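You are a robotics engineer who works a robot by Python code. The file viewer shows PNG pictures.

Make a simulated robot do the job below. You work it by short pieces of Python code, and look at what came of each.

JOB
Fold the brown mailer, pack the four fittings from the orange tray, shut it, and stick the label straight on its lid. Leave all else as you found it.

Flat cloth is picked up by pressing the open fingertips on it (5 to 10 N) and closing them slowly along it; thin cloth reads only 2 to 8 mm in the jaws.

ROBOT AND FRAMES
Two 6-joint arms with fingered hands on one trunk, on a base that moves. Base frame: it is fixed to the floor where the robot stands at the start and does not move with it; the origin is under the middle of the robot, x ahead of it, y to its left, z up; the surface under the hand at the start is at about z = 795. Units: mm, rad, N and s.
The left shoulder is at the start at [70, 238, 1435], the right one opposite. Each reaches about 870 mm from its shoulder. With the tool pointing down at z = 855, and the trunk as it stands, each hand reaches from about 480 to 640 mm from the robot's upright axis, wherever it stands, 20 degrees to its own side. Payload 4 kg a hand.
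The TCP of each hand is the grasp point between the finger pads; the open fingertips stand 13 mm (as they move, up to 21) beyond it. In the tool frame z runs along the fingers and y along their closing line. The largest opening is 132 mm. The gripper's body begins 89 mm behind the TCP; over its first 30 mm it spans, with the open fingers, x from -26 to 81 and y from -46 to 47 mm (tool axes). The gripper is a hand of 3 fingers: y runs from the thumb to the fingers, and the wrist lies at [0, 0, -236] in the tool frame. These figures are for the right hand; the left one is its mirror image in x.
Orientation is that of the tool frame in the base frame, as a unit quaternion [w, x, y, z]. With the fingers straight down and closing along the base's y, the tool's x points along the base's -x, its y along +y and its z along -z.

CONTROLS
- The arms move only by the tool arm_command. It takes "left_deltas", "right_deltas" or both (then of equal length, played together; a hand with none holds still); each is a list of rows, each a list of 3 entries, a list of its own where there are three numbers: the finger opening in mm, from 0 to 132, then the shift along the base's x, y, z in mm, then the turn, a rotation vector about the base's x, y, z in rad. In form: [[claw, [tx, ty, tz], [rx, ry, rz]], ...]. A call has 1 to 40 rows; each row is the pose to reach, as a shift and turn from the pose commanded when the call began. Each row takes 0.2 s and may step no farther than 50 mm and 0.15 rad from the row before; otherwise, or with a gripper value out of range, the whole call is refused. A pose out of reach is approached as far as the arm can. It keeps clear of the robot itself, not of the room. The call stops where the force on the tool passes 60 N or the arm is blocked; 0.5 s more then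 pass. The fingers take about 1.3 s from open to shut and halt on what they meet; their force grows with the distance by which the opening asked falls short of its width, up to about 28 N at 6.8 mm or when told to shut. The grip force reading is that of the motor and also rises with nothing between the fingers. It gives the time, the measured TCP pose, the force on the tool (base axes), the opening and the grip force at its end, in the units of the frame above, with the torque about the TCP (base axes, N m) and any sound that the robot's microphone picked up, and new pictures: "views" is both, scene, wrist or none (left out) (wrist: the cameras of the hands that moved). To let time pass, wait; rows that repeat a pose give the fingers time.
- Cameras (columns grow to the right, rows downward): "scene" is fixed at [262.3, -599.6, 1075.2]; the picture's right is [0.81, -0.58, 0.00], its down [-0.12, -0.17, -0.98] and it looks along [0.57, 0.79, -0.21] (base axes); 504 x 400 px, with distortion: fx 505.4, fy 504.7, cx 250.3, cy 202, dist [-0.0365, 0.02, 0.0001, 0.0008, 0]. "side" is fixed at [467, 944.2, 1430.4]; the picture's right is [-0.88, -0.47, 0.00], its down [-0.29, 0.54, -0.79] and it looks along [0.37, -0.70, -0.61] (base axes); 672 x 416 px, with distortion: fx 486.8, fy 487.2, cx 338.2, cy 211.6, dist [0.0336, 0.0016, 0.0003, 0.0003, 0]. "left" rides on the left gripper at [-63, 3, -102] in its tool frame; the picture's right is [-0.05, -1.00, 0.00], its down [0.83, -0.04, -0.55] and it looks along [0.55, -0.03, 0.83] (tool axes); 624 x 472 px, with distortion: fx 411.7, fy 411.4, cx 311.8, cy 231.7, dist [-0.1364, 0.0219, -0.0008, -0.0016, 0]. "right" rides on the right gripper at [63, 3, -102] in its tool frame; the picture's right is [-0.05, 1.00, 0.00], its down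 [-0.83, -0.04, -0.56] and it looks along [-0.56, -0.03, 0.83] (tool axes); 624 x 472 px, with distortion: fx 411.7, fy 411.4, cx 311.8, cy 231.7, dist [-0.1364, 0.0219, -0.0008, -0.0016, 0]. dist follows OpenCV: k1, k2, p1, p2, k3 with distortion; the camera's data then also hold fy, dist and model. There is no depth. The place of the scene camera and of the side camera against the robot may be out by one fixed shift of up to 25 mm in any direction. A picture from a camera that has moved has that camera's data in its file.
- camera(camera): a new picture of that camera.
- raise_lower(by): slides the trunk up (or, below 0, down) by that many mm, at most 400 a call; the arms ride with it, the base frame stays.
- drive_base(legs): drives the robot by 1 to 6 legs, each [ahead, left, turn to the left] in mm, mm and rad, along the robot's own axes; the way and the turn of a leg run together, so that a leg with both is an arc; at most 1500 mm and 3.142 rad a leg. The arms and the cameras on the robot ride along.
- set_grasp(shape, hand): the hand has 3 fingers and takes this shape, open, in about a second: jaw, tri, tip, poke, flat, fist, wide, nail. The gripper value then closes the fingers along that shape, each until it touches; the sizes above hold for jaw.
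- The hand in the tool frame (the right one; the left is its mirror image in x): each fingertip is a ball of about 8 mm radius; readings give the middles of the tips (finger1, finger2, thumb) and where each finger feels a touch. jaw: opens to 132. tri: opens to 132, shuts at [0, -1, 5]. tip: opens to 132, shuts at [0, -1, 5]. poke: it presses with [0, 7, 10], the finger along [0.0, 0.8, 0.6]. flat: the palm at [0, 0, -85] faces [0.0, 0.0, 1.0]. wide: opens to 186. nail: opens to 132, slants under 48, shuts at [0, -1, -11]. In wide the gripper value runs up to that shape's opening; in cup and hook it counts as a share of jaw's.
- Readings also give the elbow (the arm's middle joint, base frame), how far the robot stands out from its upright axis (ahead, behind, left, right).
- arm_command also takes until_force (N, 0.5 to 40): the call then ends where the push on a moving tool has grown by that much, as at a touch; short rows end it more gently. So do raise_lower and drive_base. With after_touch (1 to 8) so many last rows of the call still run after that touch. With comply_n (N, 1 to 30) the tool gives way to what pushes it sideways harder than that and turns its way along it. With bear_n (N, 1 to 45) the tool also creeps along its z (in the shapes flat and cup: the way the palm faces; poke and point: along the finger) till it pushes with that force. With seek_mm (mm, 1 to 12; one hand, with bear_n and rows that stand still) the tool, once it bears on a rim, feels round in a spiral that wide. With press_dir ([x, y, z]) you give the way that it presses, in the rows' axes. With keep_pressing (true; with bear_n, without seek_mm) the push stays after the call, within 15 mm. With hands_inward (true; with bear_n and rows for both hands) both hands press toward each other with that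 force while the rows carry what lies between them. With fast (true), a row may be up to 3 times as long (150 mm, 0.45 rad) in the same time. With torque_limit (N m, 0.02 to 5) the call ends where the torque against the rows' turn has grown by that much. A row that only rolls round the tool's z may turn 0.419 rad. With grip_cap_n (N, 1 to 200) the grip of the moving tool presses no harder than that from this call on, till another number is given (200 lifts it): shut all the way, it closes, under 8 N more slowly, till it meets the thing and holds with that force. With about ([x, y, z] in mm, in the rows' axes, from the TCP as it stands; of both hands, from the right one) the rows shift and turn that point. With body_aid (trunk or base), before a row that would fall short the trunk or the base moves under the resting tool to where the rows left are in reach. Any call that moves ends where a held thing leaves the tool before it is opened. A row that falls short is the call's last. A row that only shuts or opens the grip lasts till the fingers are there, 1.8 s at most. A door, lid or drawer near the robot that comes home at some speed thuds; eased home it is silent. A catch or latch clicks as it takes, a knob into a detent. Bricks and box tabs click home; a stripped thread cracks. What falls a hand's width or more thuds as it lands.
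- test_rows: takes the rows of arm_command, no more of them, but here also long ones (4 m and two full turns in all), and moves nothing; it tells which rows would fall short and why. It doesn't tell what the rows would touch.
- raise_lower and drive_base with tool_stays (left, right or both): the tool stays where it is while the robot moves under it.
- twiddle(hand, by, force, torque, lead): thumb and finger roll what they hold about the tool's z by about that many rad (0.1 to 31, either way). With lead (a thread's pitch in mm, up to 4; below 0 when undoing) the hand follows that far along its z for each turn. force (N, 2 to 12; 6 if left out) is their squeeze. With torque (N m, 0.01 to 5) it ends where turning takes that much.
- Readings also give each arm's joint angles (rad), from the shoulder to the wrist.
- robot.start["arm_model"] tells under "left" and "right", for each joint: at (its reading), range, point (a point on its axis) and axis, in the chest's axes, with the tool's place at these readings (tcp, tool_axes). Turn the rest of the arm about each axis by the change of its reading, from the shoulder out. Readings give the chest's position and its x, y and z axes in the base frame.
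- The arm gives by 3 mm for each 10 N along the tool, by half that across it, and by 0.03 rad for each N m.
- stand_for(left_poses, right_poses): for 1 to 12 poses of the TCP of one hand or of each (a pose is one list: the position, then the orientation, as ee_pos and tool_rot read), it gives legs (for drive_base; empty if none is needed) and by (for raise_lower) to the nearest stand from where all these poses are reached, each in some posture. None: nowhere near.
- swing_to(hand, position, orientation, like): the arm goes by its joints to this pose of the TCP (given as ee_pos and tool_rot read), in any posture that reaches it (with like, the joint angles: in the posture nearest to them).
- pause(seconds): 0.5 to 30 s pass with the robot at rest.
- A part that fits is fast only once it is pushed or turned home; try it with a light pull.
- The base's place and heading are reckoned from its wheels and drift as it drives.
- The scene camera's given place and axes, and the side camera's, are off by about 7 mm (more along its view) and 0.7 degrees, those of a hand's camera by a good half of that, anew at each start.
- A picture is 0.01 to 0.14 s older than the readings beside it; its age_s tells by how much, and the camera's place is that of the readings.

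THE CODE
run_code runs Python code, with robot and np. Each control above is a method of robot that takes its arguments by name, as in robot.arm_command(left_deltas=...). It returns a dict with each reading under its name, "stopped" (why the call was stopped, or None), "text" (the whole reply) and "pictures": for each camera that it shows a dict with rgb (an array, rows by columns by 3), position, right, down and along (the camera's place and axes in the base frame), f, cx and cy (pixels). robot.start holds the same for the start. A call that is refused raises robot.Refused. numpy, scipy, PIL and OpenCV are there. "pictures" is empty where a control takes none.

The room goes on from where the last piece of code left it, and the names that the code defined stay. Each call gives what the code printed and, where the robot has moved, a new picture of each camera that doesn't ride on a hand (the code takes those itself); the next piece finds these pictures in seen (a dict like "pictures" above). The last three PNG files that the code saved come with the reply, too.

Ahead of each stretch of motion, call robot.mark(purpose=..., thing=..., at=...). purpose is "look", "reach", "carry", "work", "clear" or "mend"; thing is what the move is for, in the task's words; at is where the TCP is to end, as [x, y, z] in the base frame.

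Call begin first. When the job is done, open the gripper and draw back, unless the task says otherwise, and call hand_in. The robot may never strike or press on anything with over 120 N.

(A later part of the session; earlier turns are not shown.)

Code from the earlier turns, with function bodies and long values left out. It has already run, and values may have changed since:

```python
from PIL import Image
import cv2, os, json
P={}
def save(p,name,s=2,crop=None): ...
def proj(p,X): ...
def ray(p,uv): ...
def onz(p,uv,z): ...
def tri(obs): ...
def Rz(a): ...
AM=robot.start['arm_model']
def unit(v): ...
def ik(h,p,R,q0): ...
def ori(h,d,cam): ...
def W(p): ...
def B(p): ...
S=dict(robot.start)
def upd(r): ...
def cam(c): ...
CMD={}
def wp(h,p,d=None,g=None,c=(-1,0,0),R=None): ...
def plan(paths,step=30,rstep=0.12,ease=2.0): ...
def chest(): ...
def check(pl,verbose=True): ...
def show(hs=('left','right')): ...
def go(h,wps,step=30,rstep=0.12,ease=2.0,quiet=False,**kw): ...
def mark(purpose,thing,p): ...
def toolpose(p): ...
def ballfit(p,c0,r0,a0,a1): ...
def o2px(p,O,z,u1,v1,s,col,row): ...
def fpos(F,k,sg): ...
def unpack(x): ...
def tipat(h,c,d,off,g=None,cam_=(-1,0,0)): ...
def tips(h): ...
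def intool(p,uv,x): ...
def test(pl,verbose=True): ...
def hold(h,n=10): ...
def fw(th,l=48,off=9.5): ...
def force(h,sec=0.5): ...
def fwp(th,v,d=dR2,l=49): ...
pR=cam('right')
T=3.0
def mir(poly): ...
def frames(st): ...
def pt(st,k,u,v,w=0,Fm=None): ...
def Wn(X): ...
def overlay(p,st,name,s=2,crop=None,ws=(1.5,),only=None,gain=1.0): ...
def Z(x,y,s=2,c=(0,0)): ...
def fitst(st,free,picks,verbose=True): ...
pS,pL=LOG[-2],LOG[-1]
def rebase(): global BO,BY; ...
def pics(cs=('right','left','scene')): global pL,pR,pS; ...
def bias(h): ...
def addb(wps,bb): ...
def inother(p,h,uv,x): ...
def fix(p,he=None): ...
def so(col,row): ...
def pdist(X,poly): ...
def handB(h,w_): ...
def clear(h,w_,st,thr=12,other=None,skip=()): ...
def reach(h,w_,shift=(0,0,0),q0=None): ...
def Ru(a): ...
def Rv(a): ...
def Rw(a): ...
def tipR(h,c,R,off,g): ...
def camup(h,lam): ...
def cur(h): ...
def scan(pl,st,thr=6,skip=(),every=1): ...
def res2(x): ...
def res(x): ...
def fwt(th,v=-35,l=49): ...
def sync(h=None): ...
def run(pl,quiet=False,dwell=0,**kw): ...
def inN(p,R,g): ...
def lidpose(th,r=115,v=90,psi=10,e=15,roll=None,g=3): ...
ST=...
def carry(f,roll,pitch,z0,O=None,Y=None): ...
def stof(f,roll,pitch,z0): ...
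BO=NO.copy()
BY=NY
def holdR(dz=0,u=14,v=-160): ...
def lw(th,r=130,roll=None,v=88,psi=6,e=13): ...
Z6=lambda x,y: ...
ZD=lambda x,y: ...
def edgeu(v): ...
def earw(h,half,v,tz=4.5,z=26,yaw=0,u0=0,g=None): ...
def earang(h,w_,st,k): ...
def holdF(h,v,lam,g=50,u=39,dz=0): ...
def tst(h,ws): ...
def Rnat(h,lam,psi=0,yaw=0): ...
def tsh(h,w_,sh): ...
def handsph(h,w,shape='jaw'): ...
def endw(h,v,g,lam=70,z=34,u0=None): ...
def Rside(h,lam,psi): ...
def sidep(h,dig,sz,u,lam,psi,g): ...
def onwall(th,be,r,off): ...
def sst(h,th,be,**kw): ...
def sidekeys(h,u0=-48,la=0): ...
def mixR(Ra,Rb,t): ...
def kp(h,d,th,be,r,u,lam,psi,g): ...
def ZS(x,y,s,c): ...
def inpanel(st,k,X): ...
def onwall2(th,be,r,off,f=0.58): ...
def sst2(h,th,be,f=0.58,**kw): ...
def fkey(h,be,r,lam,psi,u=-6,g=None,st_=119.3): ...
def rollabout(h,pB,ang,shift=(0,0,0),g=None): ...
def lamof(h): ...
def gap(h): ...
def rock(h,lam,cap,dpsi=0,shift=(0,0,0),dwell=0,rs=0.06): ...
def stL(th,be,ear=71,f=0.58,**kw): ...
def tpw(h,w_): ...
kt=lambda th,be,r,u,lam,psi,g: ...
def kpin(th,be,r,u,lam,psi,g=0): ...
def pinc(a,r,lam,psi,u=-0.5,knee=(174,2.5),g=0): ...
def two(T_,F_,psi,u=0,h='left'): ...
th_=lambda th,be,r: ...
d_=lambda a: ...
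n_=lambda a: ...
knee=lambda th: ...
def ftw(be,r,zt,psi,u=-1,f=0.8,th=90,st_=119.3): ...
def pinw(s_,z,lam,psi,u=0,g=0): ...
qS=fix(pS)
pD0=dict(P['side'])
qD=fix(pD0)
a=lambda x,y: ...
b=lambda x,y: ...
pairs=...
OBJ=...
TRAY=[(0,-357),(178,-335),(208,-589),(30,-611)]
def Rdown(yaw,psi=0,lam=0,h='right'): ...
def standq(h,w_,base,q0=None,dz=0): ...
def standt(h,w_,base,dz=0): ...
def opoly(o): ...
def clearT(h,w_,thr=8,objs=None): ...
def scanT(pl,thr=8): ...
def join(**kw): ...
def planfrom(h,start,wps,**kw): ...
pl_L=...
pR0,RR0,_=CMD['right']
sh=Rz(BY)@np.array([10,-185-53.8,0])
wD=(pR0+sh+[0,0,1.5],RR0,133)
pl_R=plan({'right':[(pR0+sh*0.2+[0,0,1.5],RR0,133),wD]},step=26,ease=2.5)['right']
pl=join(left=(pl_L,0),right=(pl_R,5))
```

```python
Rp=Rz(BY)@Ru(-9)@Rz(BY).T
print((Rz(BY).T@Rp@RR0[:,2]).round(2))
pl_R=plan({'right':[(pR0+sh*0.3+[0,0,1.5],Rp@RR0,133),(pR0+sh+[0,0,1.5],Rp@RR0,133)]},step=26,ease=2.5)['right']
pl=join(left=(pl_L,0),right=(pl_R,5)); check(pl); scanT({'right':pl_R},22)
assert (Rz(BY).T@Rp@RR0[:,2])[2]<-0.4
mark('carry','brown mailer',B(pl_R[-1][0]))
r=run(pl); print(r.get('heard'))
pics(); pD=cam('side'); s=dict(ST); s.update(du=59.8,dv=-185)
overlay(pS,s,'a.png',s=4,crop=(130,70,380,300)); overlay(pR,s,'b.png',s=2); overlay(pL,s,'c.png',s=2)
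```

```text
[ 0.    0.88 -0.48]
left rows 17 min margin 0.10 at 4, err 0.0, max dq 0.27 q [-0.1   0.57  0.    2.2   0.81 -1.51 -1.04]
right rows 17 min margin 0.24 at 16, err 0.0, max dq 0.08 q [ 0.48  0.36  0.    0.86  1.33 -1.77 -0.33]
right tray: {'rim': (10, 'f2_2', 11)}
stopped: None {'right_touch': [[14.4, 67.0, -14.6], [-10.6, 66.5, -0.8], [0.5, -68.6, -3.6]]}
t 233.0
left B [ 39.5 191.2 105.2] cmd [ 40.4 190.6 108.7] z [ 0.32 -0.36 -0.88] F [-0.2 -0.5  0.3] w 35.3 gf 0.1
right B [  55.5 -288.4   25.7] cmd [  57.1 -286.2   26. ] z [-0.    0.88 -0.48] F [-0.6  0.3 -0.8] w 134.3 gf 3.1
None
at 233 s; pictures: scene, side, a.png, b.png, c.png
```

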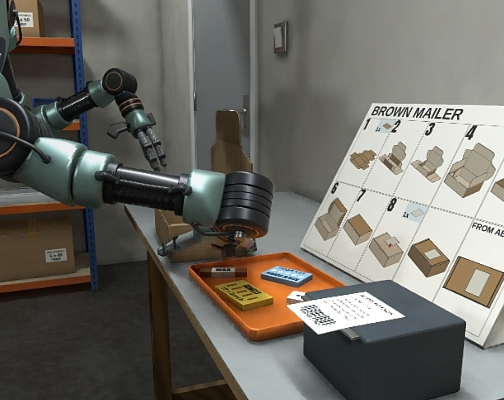

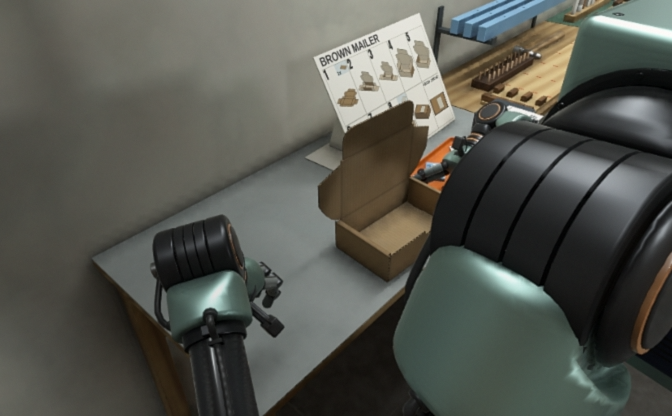

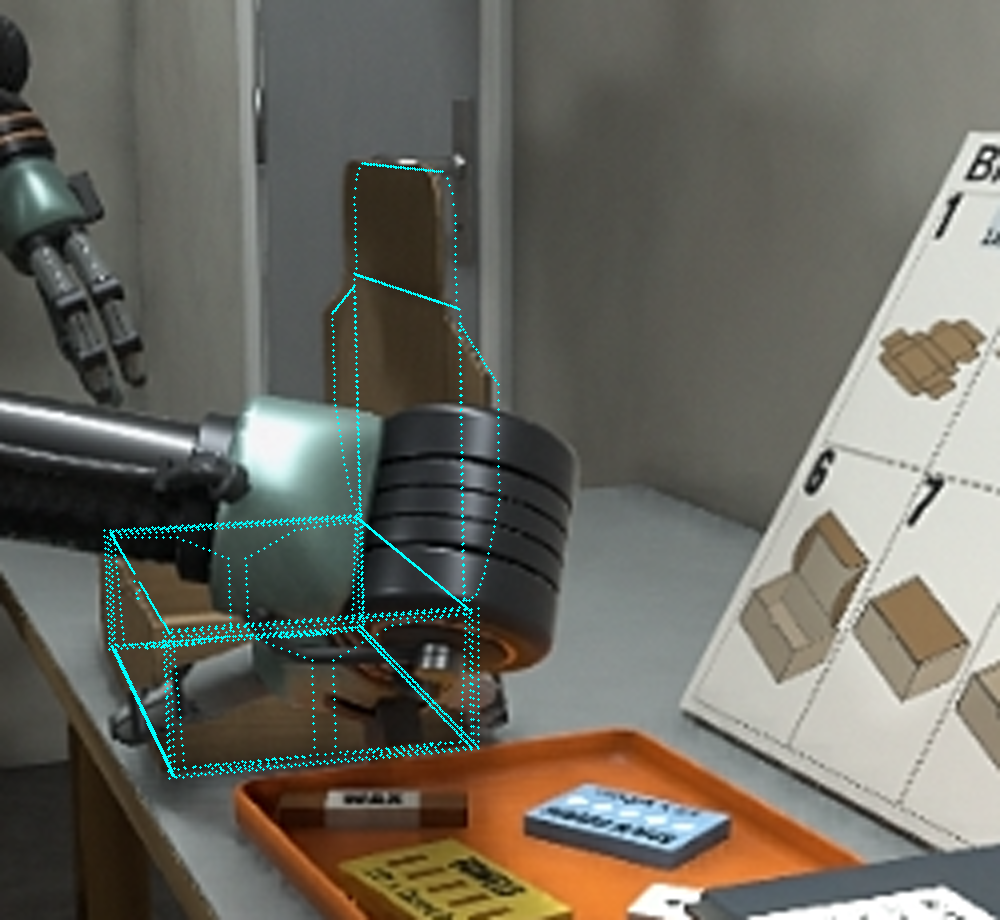

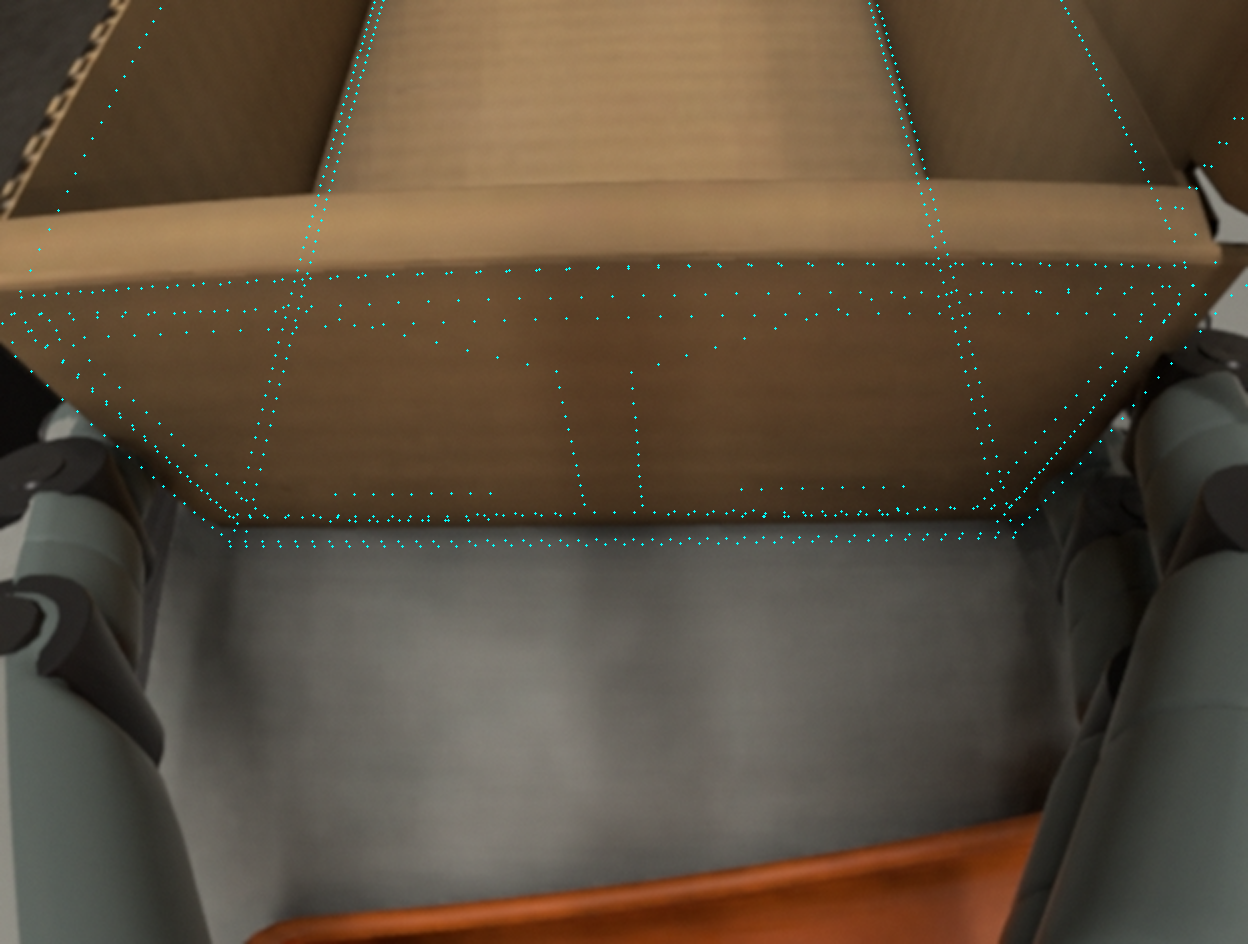

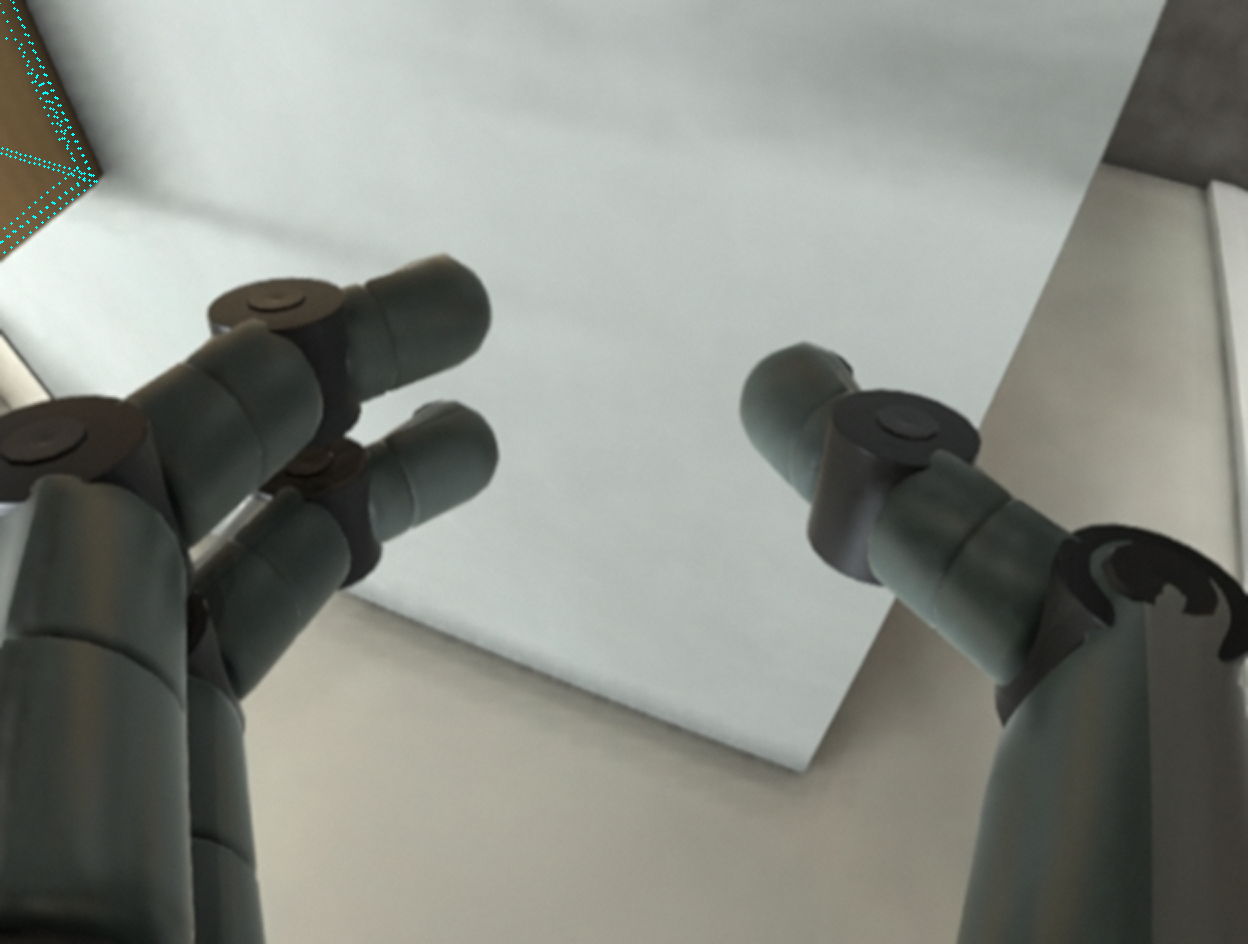

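```python
h='right'; ST.update(du=58,dv=-185)
p0,R0,_=CMD[h]; o=OBJ['dow']
w1=(p0-6*R0[:,2],R0,152); w2=(p0-32*R0[:,2]+[0,0,10],R0,150)
wH=wp(h,(o['c'][0]-8,o['c'][1]+8,72),g=66,R=Rdown(o['a'],0,6))
w3=wp(h,(52,-385,78),g=110,R=mixR(Rz(BY).T@R0,Rz(BY).T@wH[1],0.5))
pl=plan({h:[w1,w2,w3,wH]},step=[8,20,32,30],rstep=0.13,ease=1.5); check(pl); scan(pl,ST,6); scanT(pl,14)
mark('reach','dowels packet',B(wH[0]))
r=run(pl)
pics(); pD=cam('side')
def ovT(p,name,s=2,crop=None,objs=None,gain=1.0):
    q=fix(p); a=np.clip(np.asarray(p['rgb'])*gain,0,255).astype(np.uint8); c=crop or (0,0,a.shape[1],a.shape[0])
    im=np.ascontiguousarray(cv2.resize(a[c[1]:c[3],c[0]:c[2]],None,fx=s,fy=s,interpolation=cv2.INTER_CUBIC))
    for poly,z in [(opoly(o),o['top']) for o in (OBJ if objs is None else objs).values()]+[(TRAY,18)]:
        for i in range(4):
            a0,a1=np.array(poly[i],float),np.array(poly[(i+1)%4],float); n=int(np.linalg.norm(a1-a0)/3)+2
            uv=(proj(q,Wn(np.c_[np.linspace(a0,a1,n),np.full(n,z)]))-c[:2]+.5)*s-.5
            for x,y in uv:
                if -5<x<im.shape[1]+5 and -5<y<im.shape[0]+5: cv2.circle(im,(int(round(x)),int(round(y))),1,(0,255,255),-1)
    Image.fromarray(im).save(name)
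ovT(pR,'a.png'); overlay(pS,ST,'b.png',s=4,crop=(130,70,380,300)); overlay(pD,ST,'c.png',s=5,crop=(300,90,470,300))
```

```text
right rows 13 min margin 0.15 at 8, err 0.0, max dq 0.12 q [ 0.32  0.54  0.    1.59  0.58 -1.81 -0.29]
right clear: {'F': (1, 'th_0', 0), 'Bk': (1, 'f1_0', 0), 'eBR': (1, 'f1_0', 0), 'eFR': (2, 'th_0', 0), 'oR': (-2, 'f1_1', 0), 'iR': (6, 'f1_0', 0)}
right tray: {'rim': (10, 'f2_2', 0)}
t 236.3
right B [  47.8 -464.9   71.1] cmd [  47.  -465.5   72. ] z [ 0.1   0.02 -0.99] F [-0.2  0.1  0.5] w 68.4 gf 0.8
at 236 s; pictures: scene, side, a.png, b.png, c.png
```

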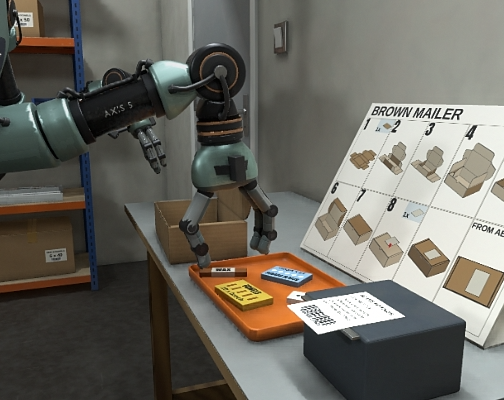

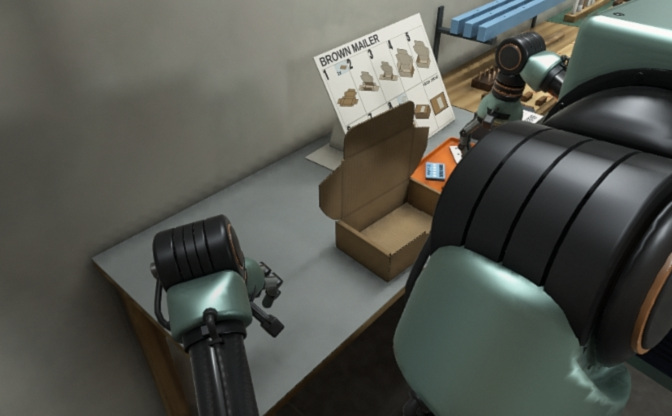

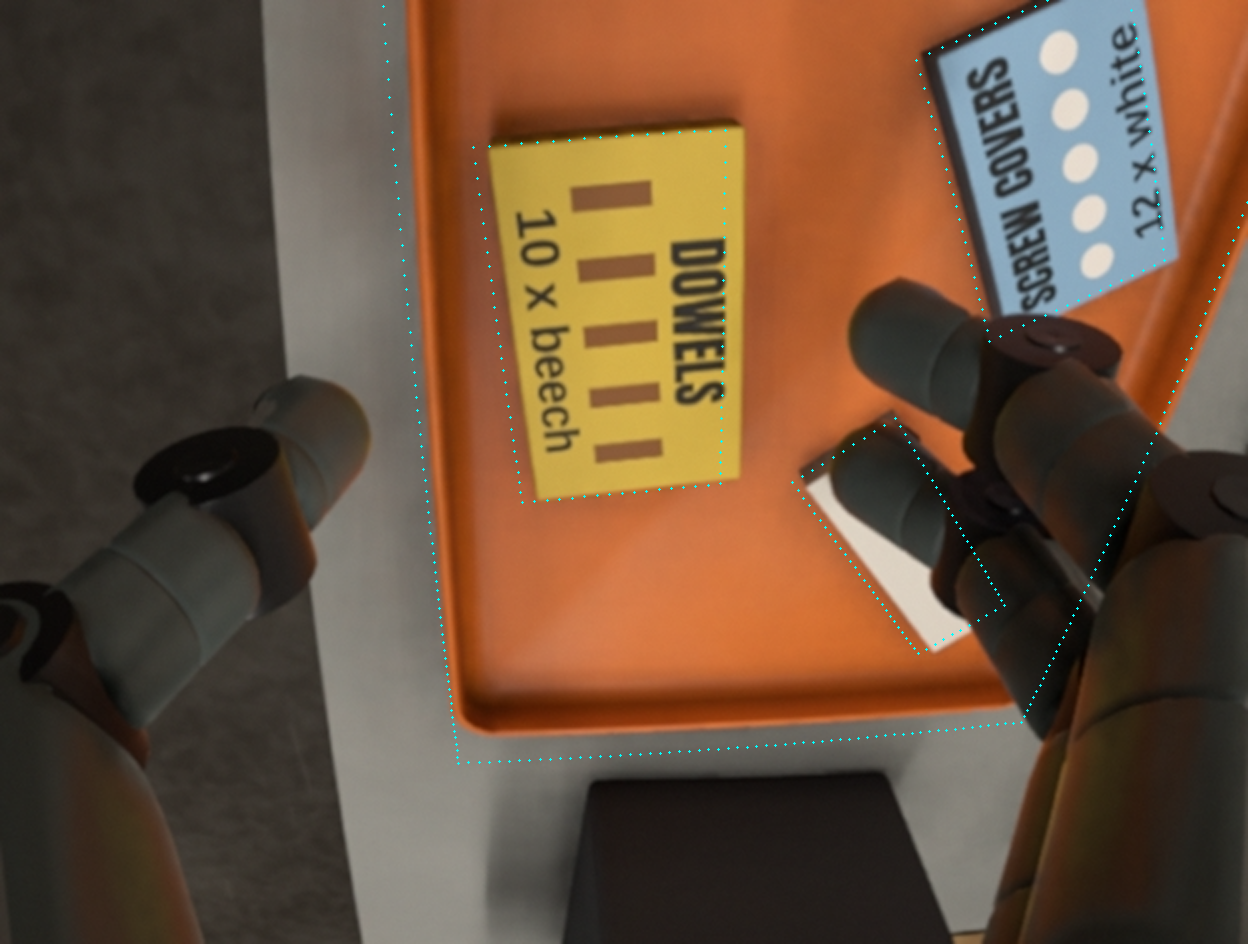

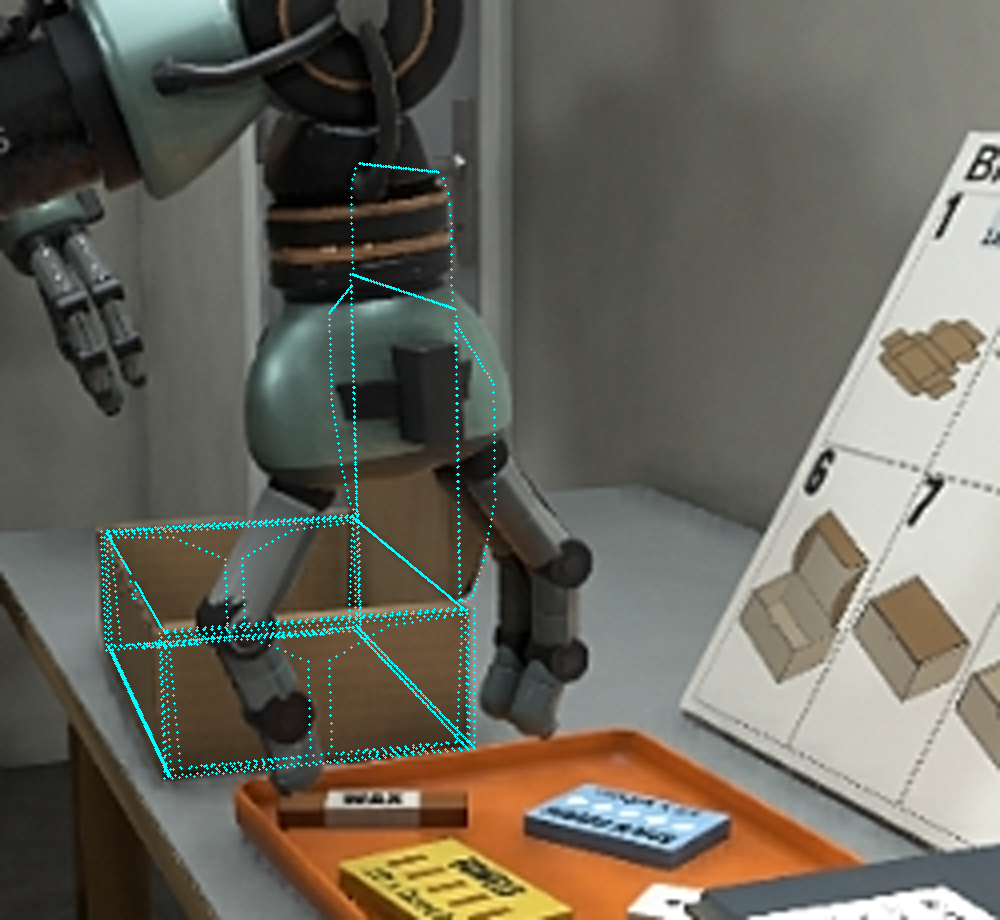

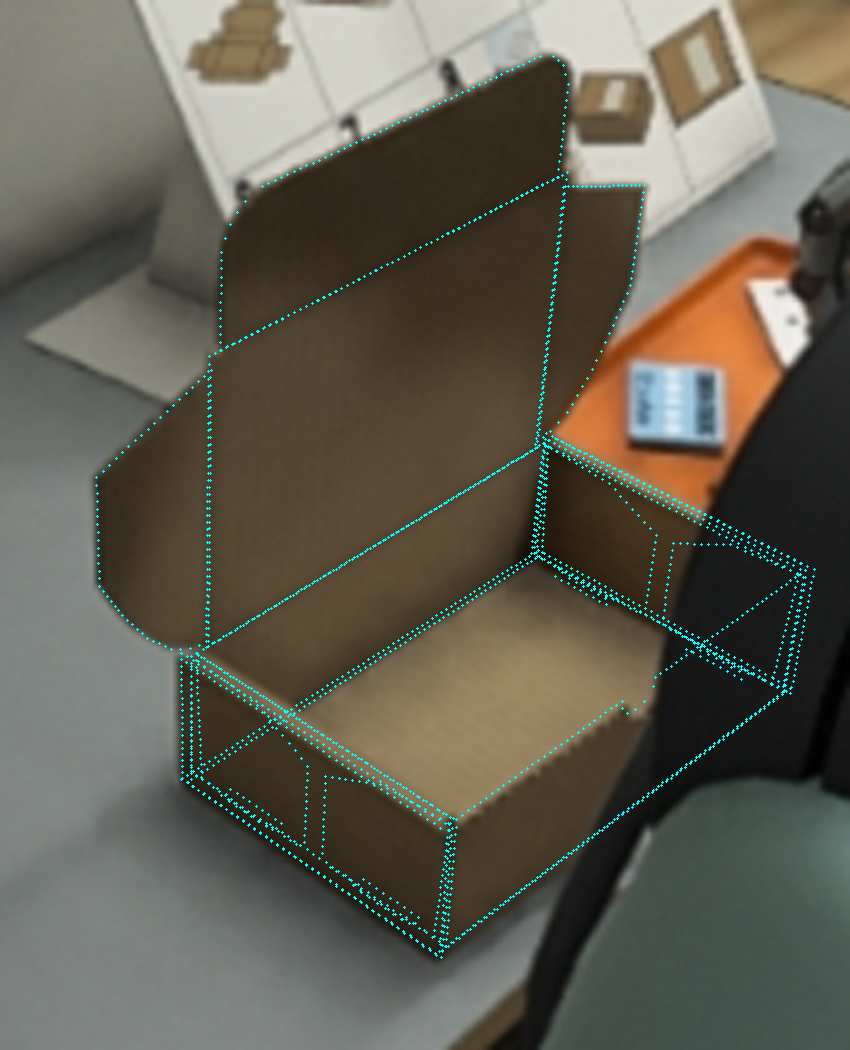

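```python
qR=fix(pR); Bz=lambda q,x,y,z,s=2:B(onz(q,Z(x,y,s),BO[2]+z)).round(1)
D_=np.array([Bz(qR,*p_,13.5) for p_ in [(488,147),(744,127),(739,477),(537,499)]]); print('dow',D_,D_.mean(0),np.linalg.norm(D_-np.roll(D_,1,0),axis=1))
print('blue',[Bz(qR,*p_,12.5) for p_ in [(937,55),(1179,259),(1143,0),(1003,315)]])
print('plate',[Bz(qR,*p_,11.5) for p_ in [(806,488),(933,652)]],[Bz(qR,*p_,5) for p_ in [(797,470),(890,410)]])
print('rim outer',[Bz(qR,*p_,18) for p_ in [(407,0),(425,320),(455,700),(490,736),(1010,708)]])
print('rim inner',[Bz(qR,*p_,18) for p_ in [(421,0),(436,320),(464,690)]])
print('floor edge',[Bz(qR,*p_,5) for p_ in [(455,0),(468,320),(485,660)]])
for i,(s_,d2) in enumerate(pairs['dow']):
    X,e=tri([(qS,s_),(qD,d2),(qR,Z(*[(488,147),(744,127),(739,477),(537,499)][i]))]); print(B(X).round(1),np.round(e,1))
a_=np.asarray(pR['rgb']).astype(float); save(np.clip(a_*1.5,0,255),'a.png',6,crop=(190,40,300,200)); print(B(qR['position']))
save(pS,'b.png',10,crop=(185,255,285,345))
```

```text
dow [[  26.3 -438.4   13.5]
 [  73.  -427.9   13.5]
 [  90.7 -506.    13.5]
 [  43.8 -516.7   13.5]] [  58.45 -472.25   13.5 ] [80.23178921 47.86585422 80.08058441 48.10509329]
blue [array([ 107.3, -408.4,   12.5]), array([ 182. , -437.4,   12.5]), array([ 146.9, -388.9,   12.5]), array([ 142.1, -457.6,   12.5])]
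plate [array([ 109.2, -508.9,   11.5]), array([ 167.3, -564.1,   11.5])] [array([ 108.4, -507.9,    5. ]), array([ 127.4, -488.3,    5. ])]
rim outer [array([  10.9, -414.7,   18. ]), array([  16.9, -472.3,   18. ]), array([  28., -583.,   18.]), array([  38.5, -597.9,   18. ]), array([ 200.3, -582.2,   18. ])]
rim inner [array([  13.2, -414.4,   18. ]), array([  19. , -472.1,   18. ]), array([  30.3, -578.7,   18. ])]
floor edge [array([  17.8, -414.5,    5. ]), array([  24.8, -477.1,    5. ]), array([  35.6, -580.4,    5. ])]
[  24.7 -438.9   12.9] [0.3 1.5 1.6]
[  70.3 -427.9   13.3] [0.6 2.4 2.7]
[  87.8 -505.9   14.6] [1.  1.8 2.5]
[  42.  -518.1   13.2] [0.8 1.7 2.1]
[  30.26951332 -404.44385613  171.03064838]
at 236 s; pictures: a.png, b.png
```

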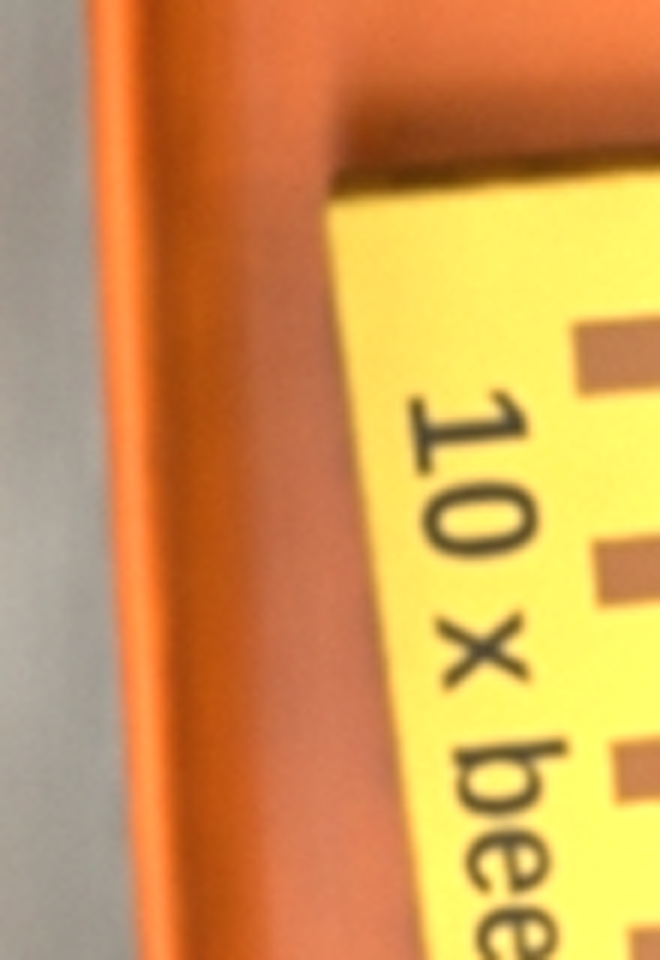

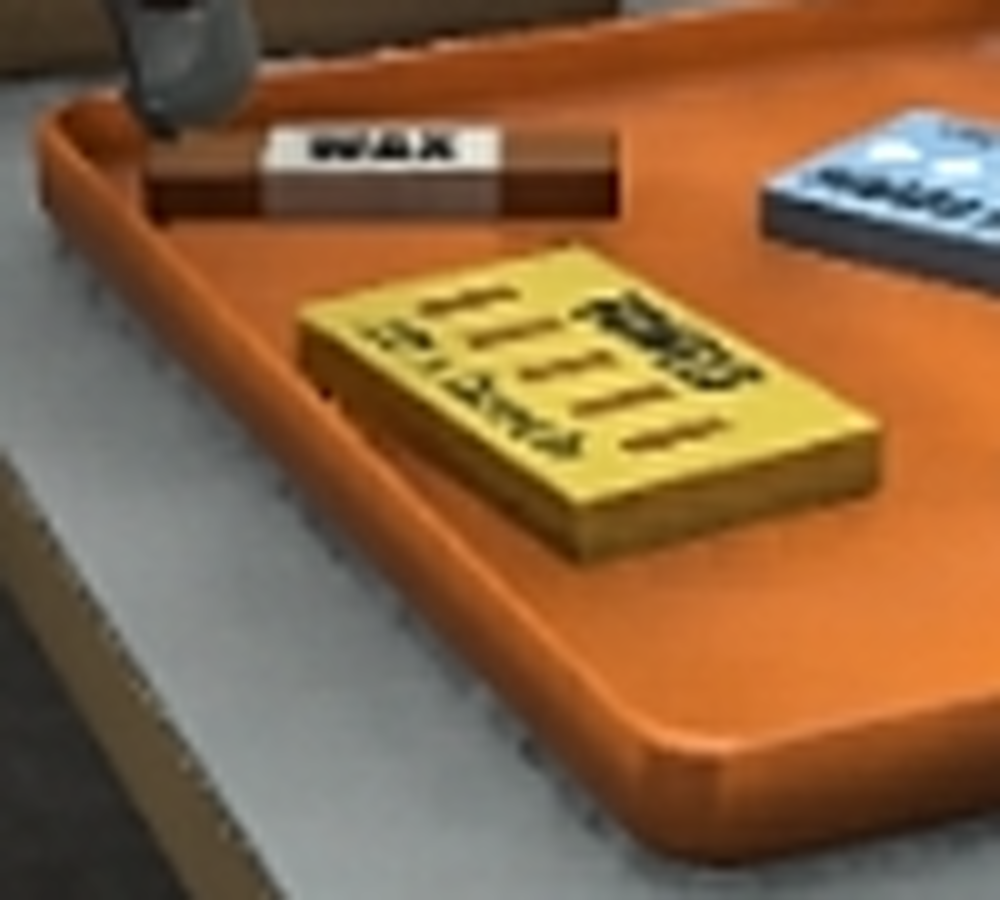

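```python
TRAY=[(5,-357),(182,-335),(211,-581),(30,-600)]
OBJ['dow'].update(c=(58.2,-472.3),a=-77.3,L=80,W=48); OBJ['blue'].update(c=(144.5,-423),a=-55); OBJ['plate'].update(c=(147.5,-526),a=-44); OBJ['wax'].update(c=(57,-376.5))
o=OBJ['dow']; Rg=Rdown(o['a']+90)
wA=wp(h,(o['c'][0]-2,o['c'][1]+1,46),g=94,R=Rdown(o['a']+80)); wB=wp(h,(*o['c'],25),g=94,R=Rg)
pl=plan({h:[wA,wB]},step=[25,14],rstep=0.14,ease=1.2); check(pl); scanT(pl,8); scan(pl,ST,10)
mark('reach','dowels packet',(*o['c'],17))
r=run(pl,quiet=True)
pR=cam('right'); ovT(pR,'a.png')
print(tips(h)); show([h])
```

```text
right rows 13 min margin 0.16 at 7, err 0.0, max dq 0.15 q [ 0.41  0.43  0.    1.35  0.4  -1.78 -1.99]
right tray: {'trayfloor': (7, 'th_0tip', 12)}
right clear: {}
[[  35.7 -421.2   19.1]
 [  59.  -415.8   18.7]
 [  71.3 -524.6   19.3]]
right B [  58.9 -471.2   24.6] cmd [  58.9 -471.2   24.6] z [ 0.    0.01 -1.  ] F [ 0.3 -0.4 -0.9] w 92.7 gf 0.1
at 239 s; pictures: scene, side, a.png
```

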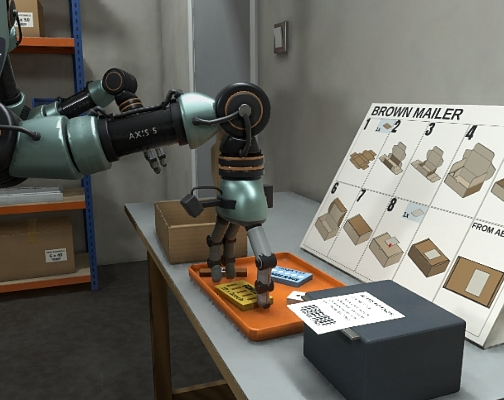

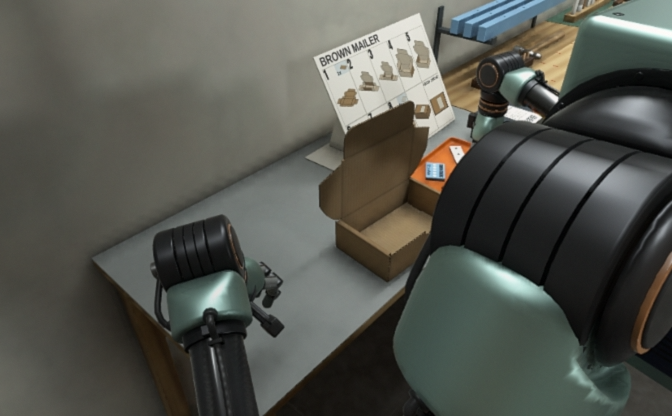

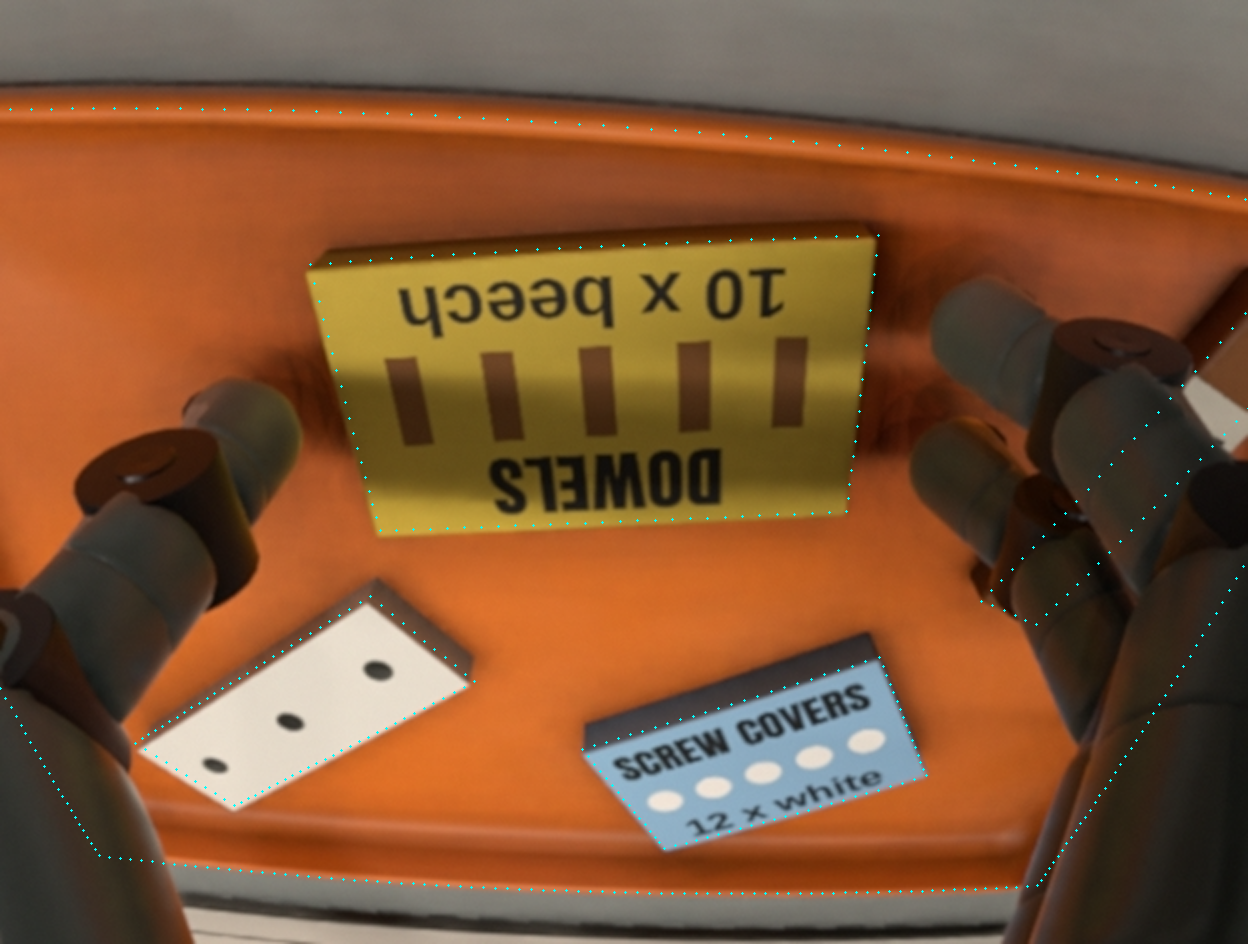

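```python
qR=fix(pR); pR1=pR
PL=np.array([Bz(qR,*p_,11.5) for p_ in [(366,602),(470,685),(233,810),(138,748)]]); BL=np.array([Bz(qR,*p_,12.5) for p_ in [(583,751),(880,658),(926,775),(666,851)]]); print(PL,PL.mean(0),BL,BL.mean(0))
r=upd(robot.arm_command(right_deltas=[[94,[0,0,-z],[0,0,0]] for z in (4,7,9,11,13)],until_force=2.5)); sync(h)
print(r['stopped'],r.get('right_touch')); show([h]); print(tips(h))
```

```text
[[ 110.  -509.1   11.5]
 [ 129.7 -488.2   11.5]
 [ 188.9 -544.1   11.5]
 [ 168.5 -564.3   11.5]] [ 149.275 -526.425   11.5  ] [[ 145.8 -462.6   12.5]
 [ 107.5 -408.6   12.5]
 [ 143.8 -383.1   12.5]
 [ 183.1 -436.4   12.5]] [ 145.05  -422.675   12.5  ]
stopped in row 4 (right hand): the force on the tool changed by as much as was asked; the commanded pose now lies on the row's line, as far along as the tool got [None, [-9.0, 58.0, 14.7], None]
right B [  58.7 -471.1   18.1] cmd [  58.7 -471.1   18.1] z [ 0.    0.01 -1.  ] F [ 0.7 -0.4  0.2] w 93.3 gf 0.2
[[  35.  -419.9   13.3]
 [  58.9 -415.8   12.3]
 [  70.8 -525.4   12.8]]
at 241 s; pictures: scene, side
```

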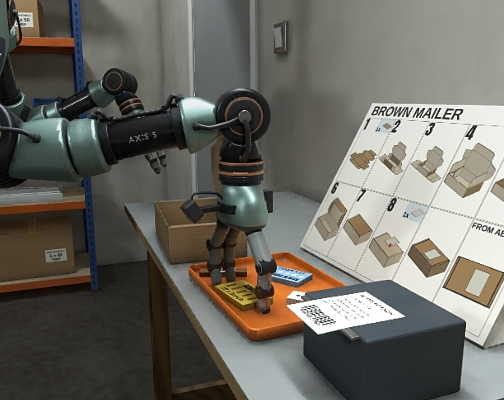

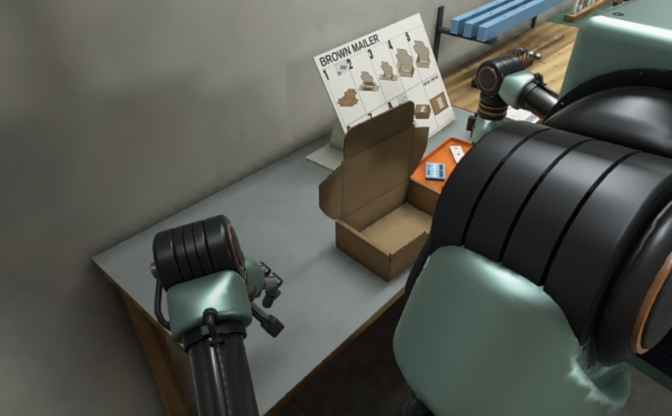

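```python
OBJ['plate'].update(c=(148.6,-526.3),a=-43.4); OBJ['blue'].update(c=(144.9,-422.7),a=-54.2)
mark('carry','dowels packet',(58,-430,100))
r=upd(robot.arm_command(right_deltas=[[84,[0,0,0],[0,0,0]],[68,[0,0,0],[0,0,0]],[68,[0,0,0],[0,0,0]]],grip_cap_n=9)); CMD[h][2]=68; sync(h)
print(r['stopped'],r.get('right_touch')); show([h]); print(tips(h))
if all(t is not None for t in r.get('right_touch',[None])) and S['right_grasp_force']>4:
    wA=wp(h,(58.7,-471,36),g=68); wB=wp(h,(52,-450,96),g=68,R=Rdown(8,7,3))
    pl=plan({h:[wA,wB]},step=[10,22],ease=1.5); check(pl); r=run(pl)
pR=cam('right'); save(pR,'a.png',2)
```

```text
None [[11.6, 39.1, 4.0], [-11.7, 38.9, 4.8], [-0.1, -40.1, 4.5]]
right B [  58.7 -470.9   18.4] cmd [  58.7 -470.9   18.4] z [ 0.    0.01 -1.  ] F [-1.   0.  -0.3] w 76.8 gf 9.4
[[  36.9 -428.8   14. ]
 [  59.8 -423.7   13.7]
 [  70.4 -516.9   12.7]]
right rows 7 min margin 0.14 at 6, err 0.0, max dq 0.08 q [ 0.35  0.55  0.    1.63  0.64 -1.86 -1.75]
stopped: stopped in row 6 (right hand): the held thing left the tool; the commanded pose is now the measured one {'stopped in row 6 (right hand)': 'the held thing left the tool; the commanded pose is now the measured one'}
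t 243.3
right B [  58.6 -469.4   47.2] cmd [  52. -450.   96.] z [ 0.02  0.02 -1.  ] F [ 0.4 -0.7 -0.1] w 66.9 gf 0.0
at 243 s; pictures: scene, side, a.png
```

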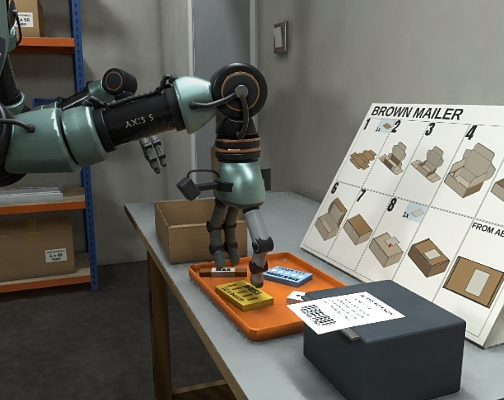

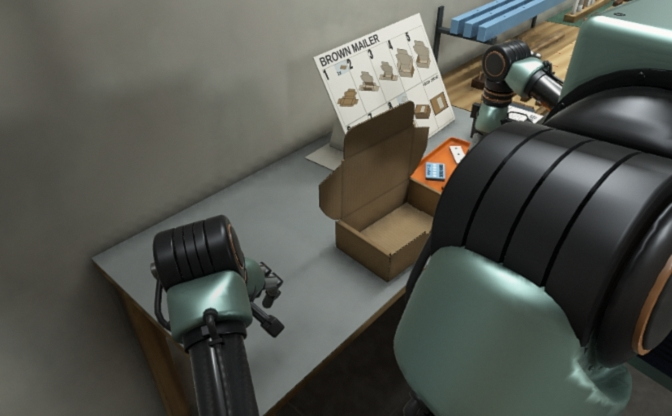

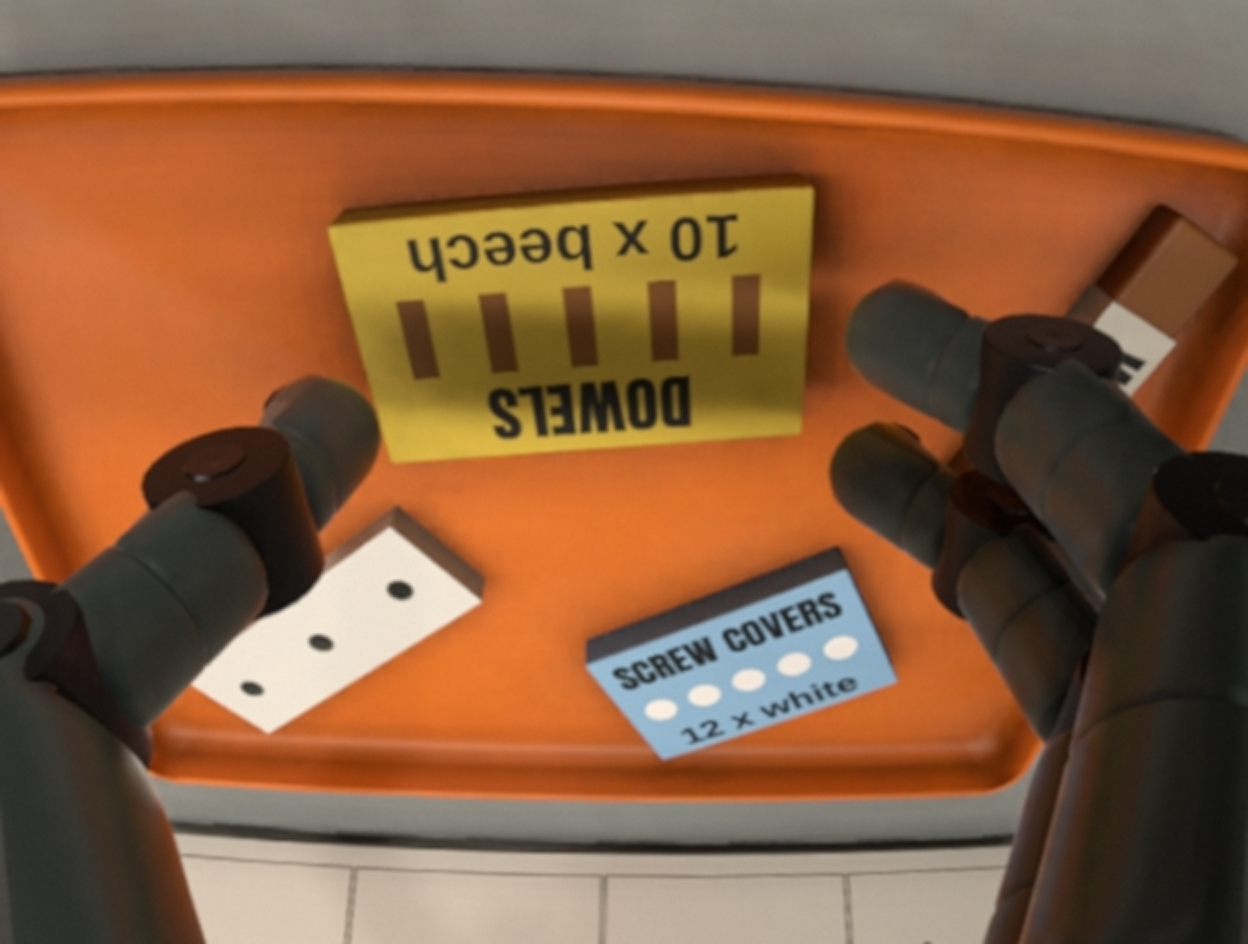

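```python
qR=fix(pR)
def fito(k,q,px,z=None):
    o=OBJ[k]; X=np.array([Bz(q,*p_,o['top'] if z is None else z)[:2] for p_ in px]); c=X.mean(0)
    e=[X[(i+1)%4]-X[i] for i in range(4)]; i=int(np.argmax([np.linalg.norm(e[0]),np.linalg.norm(e[1])])); d=e[i]-e[i+2]
    a=np.degrees(np.arctan2(d[1],d[0])); a=(a-o['a']+90)%180-90+o['a']
    o.update(c=tuple(c),a=float(a)); print(k,c.round(1),round(a,1),[round(np.linalg.norm(x),1) for x in e])
fito('dow',qR,[(329,227),(813,186),(801,433),(392,462)])
print('wax',[Bz(qR,*p_,12) for p_ in [(1172,211),(1237,260)]],[Bz(qR,*p_,12) for p_ in [(1113,302),(1174,342)]])
o=OBJ['dow']; Rg=Rdown(o['a']+90)
mark('mend','dowels packet',(*o['c'],16))
pl=plan({h:[wp(h,(*o['c'],34),g=92,R=Rg),wp(h,(*o['c'],17.3),g=92,R=Rg)]},step=10,ease=1.0)
r=run(pl,quiet=True)
r=upd(robot.arm_command(right_deltas=[[92,[0,0,0],[0,0,0]]]*2+[[70,[0,0,0],[0,0,0]]]*2,bear_n=5,grip_cap_n=6)); CMD[h][2]=70; sync(h)
print(r['stopped'],r.get('right_touch')); show([h]); print(tips(h))
pR=cam('right'); save(pR,'a.png',2)
```

```text
dow [  60.6 -475.2] -77.2 [np.float64(80.1), np.float64(48.2), np.float64(80.3), np.float64(47.9)]
wax [array([  20.7, -375.3,   12. ]), array([  26.6, -357. ,   12. ])] [array([  39.3, -378.7,   12. ]), array([  44.8, -361.6,   12. ])]
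None [[12.5, 42.8, 9.4], [-11.0, 42.1, 8.8], [0.0, -41.6, 3.8]]
right B [  60.  -472.2   17.4] cmd [  60.  -472.4   16.3] z [ 0.  0. -1.] F [-0.1  1.4  3.7] w 76.1 gf 6.2
[[  37.8 -429.6   12.8]
 [  61.  -424.8   12.4]
 [  70.5 -519.1   13.3]]
at 246 s; pictures: scene, side, a.png
```

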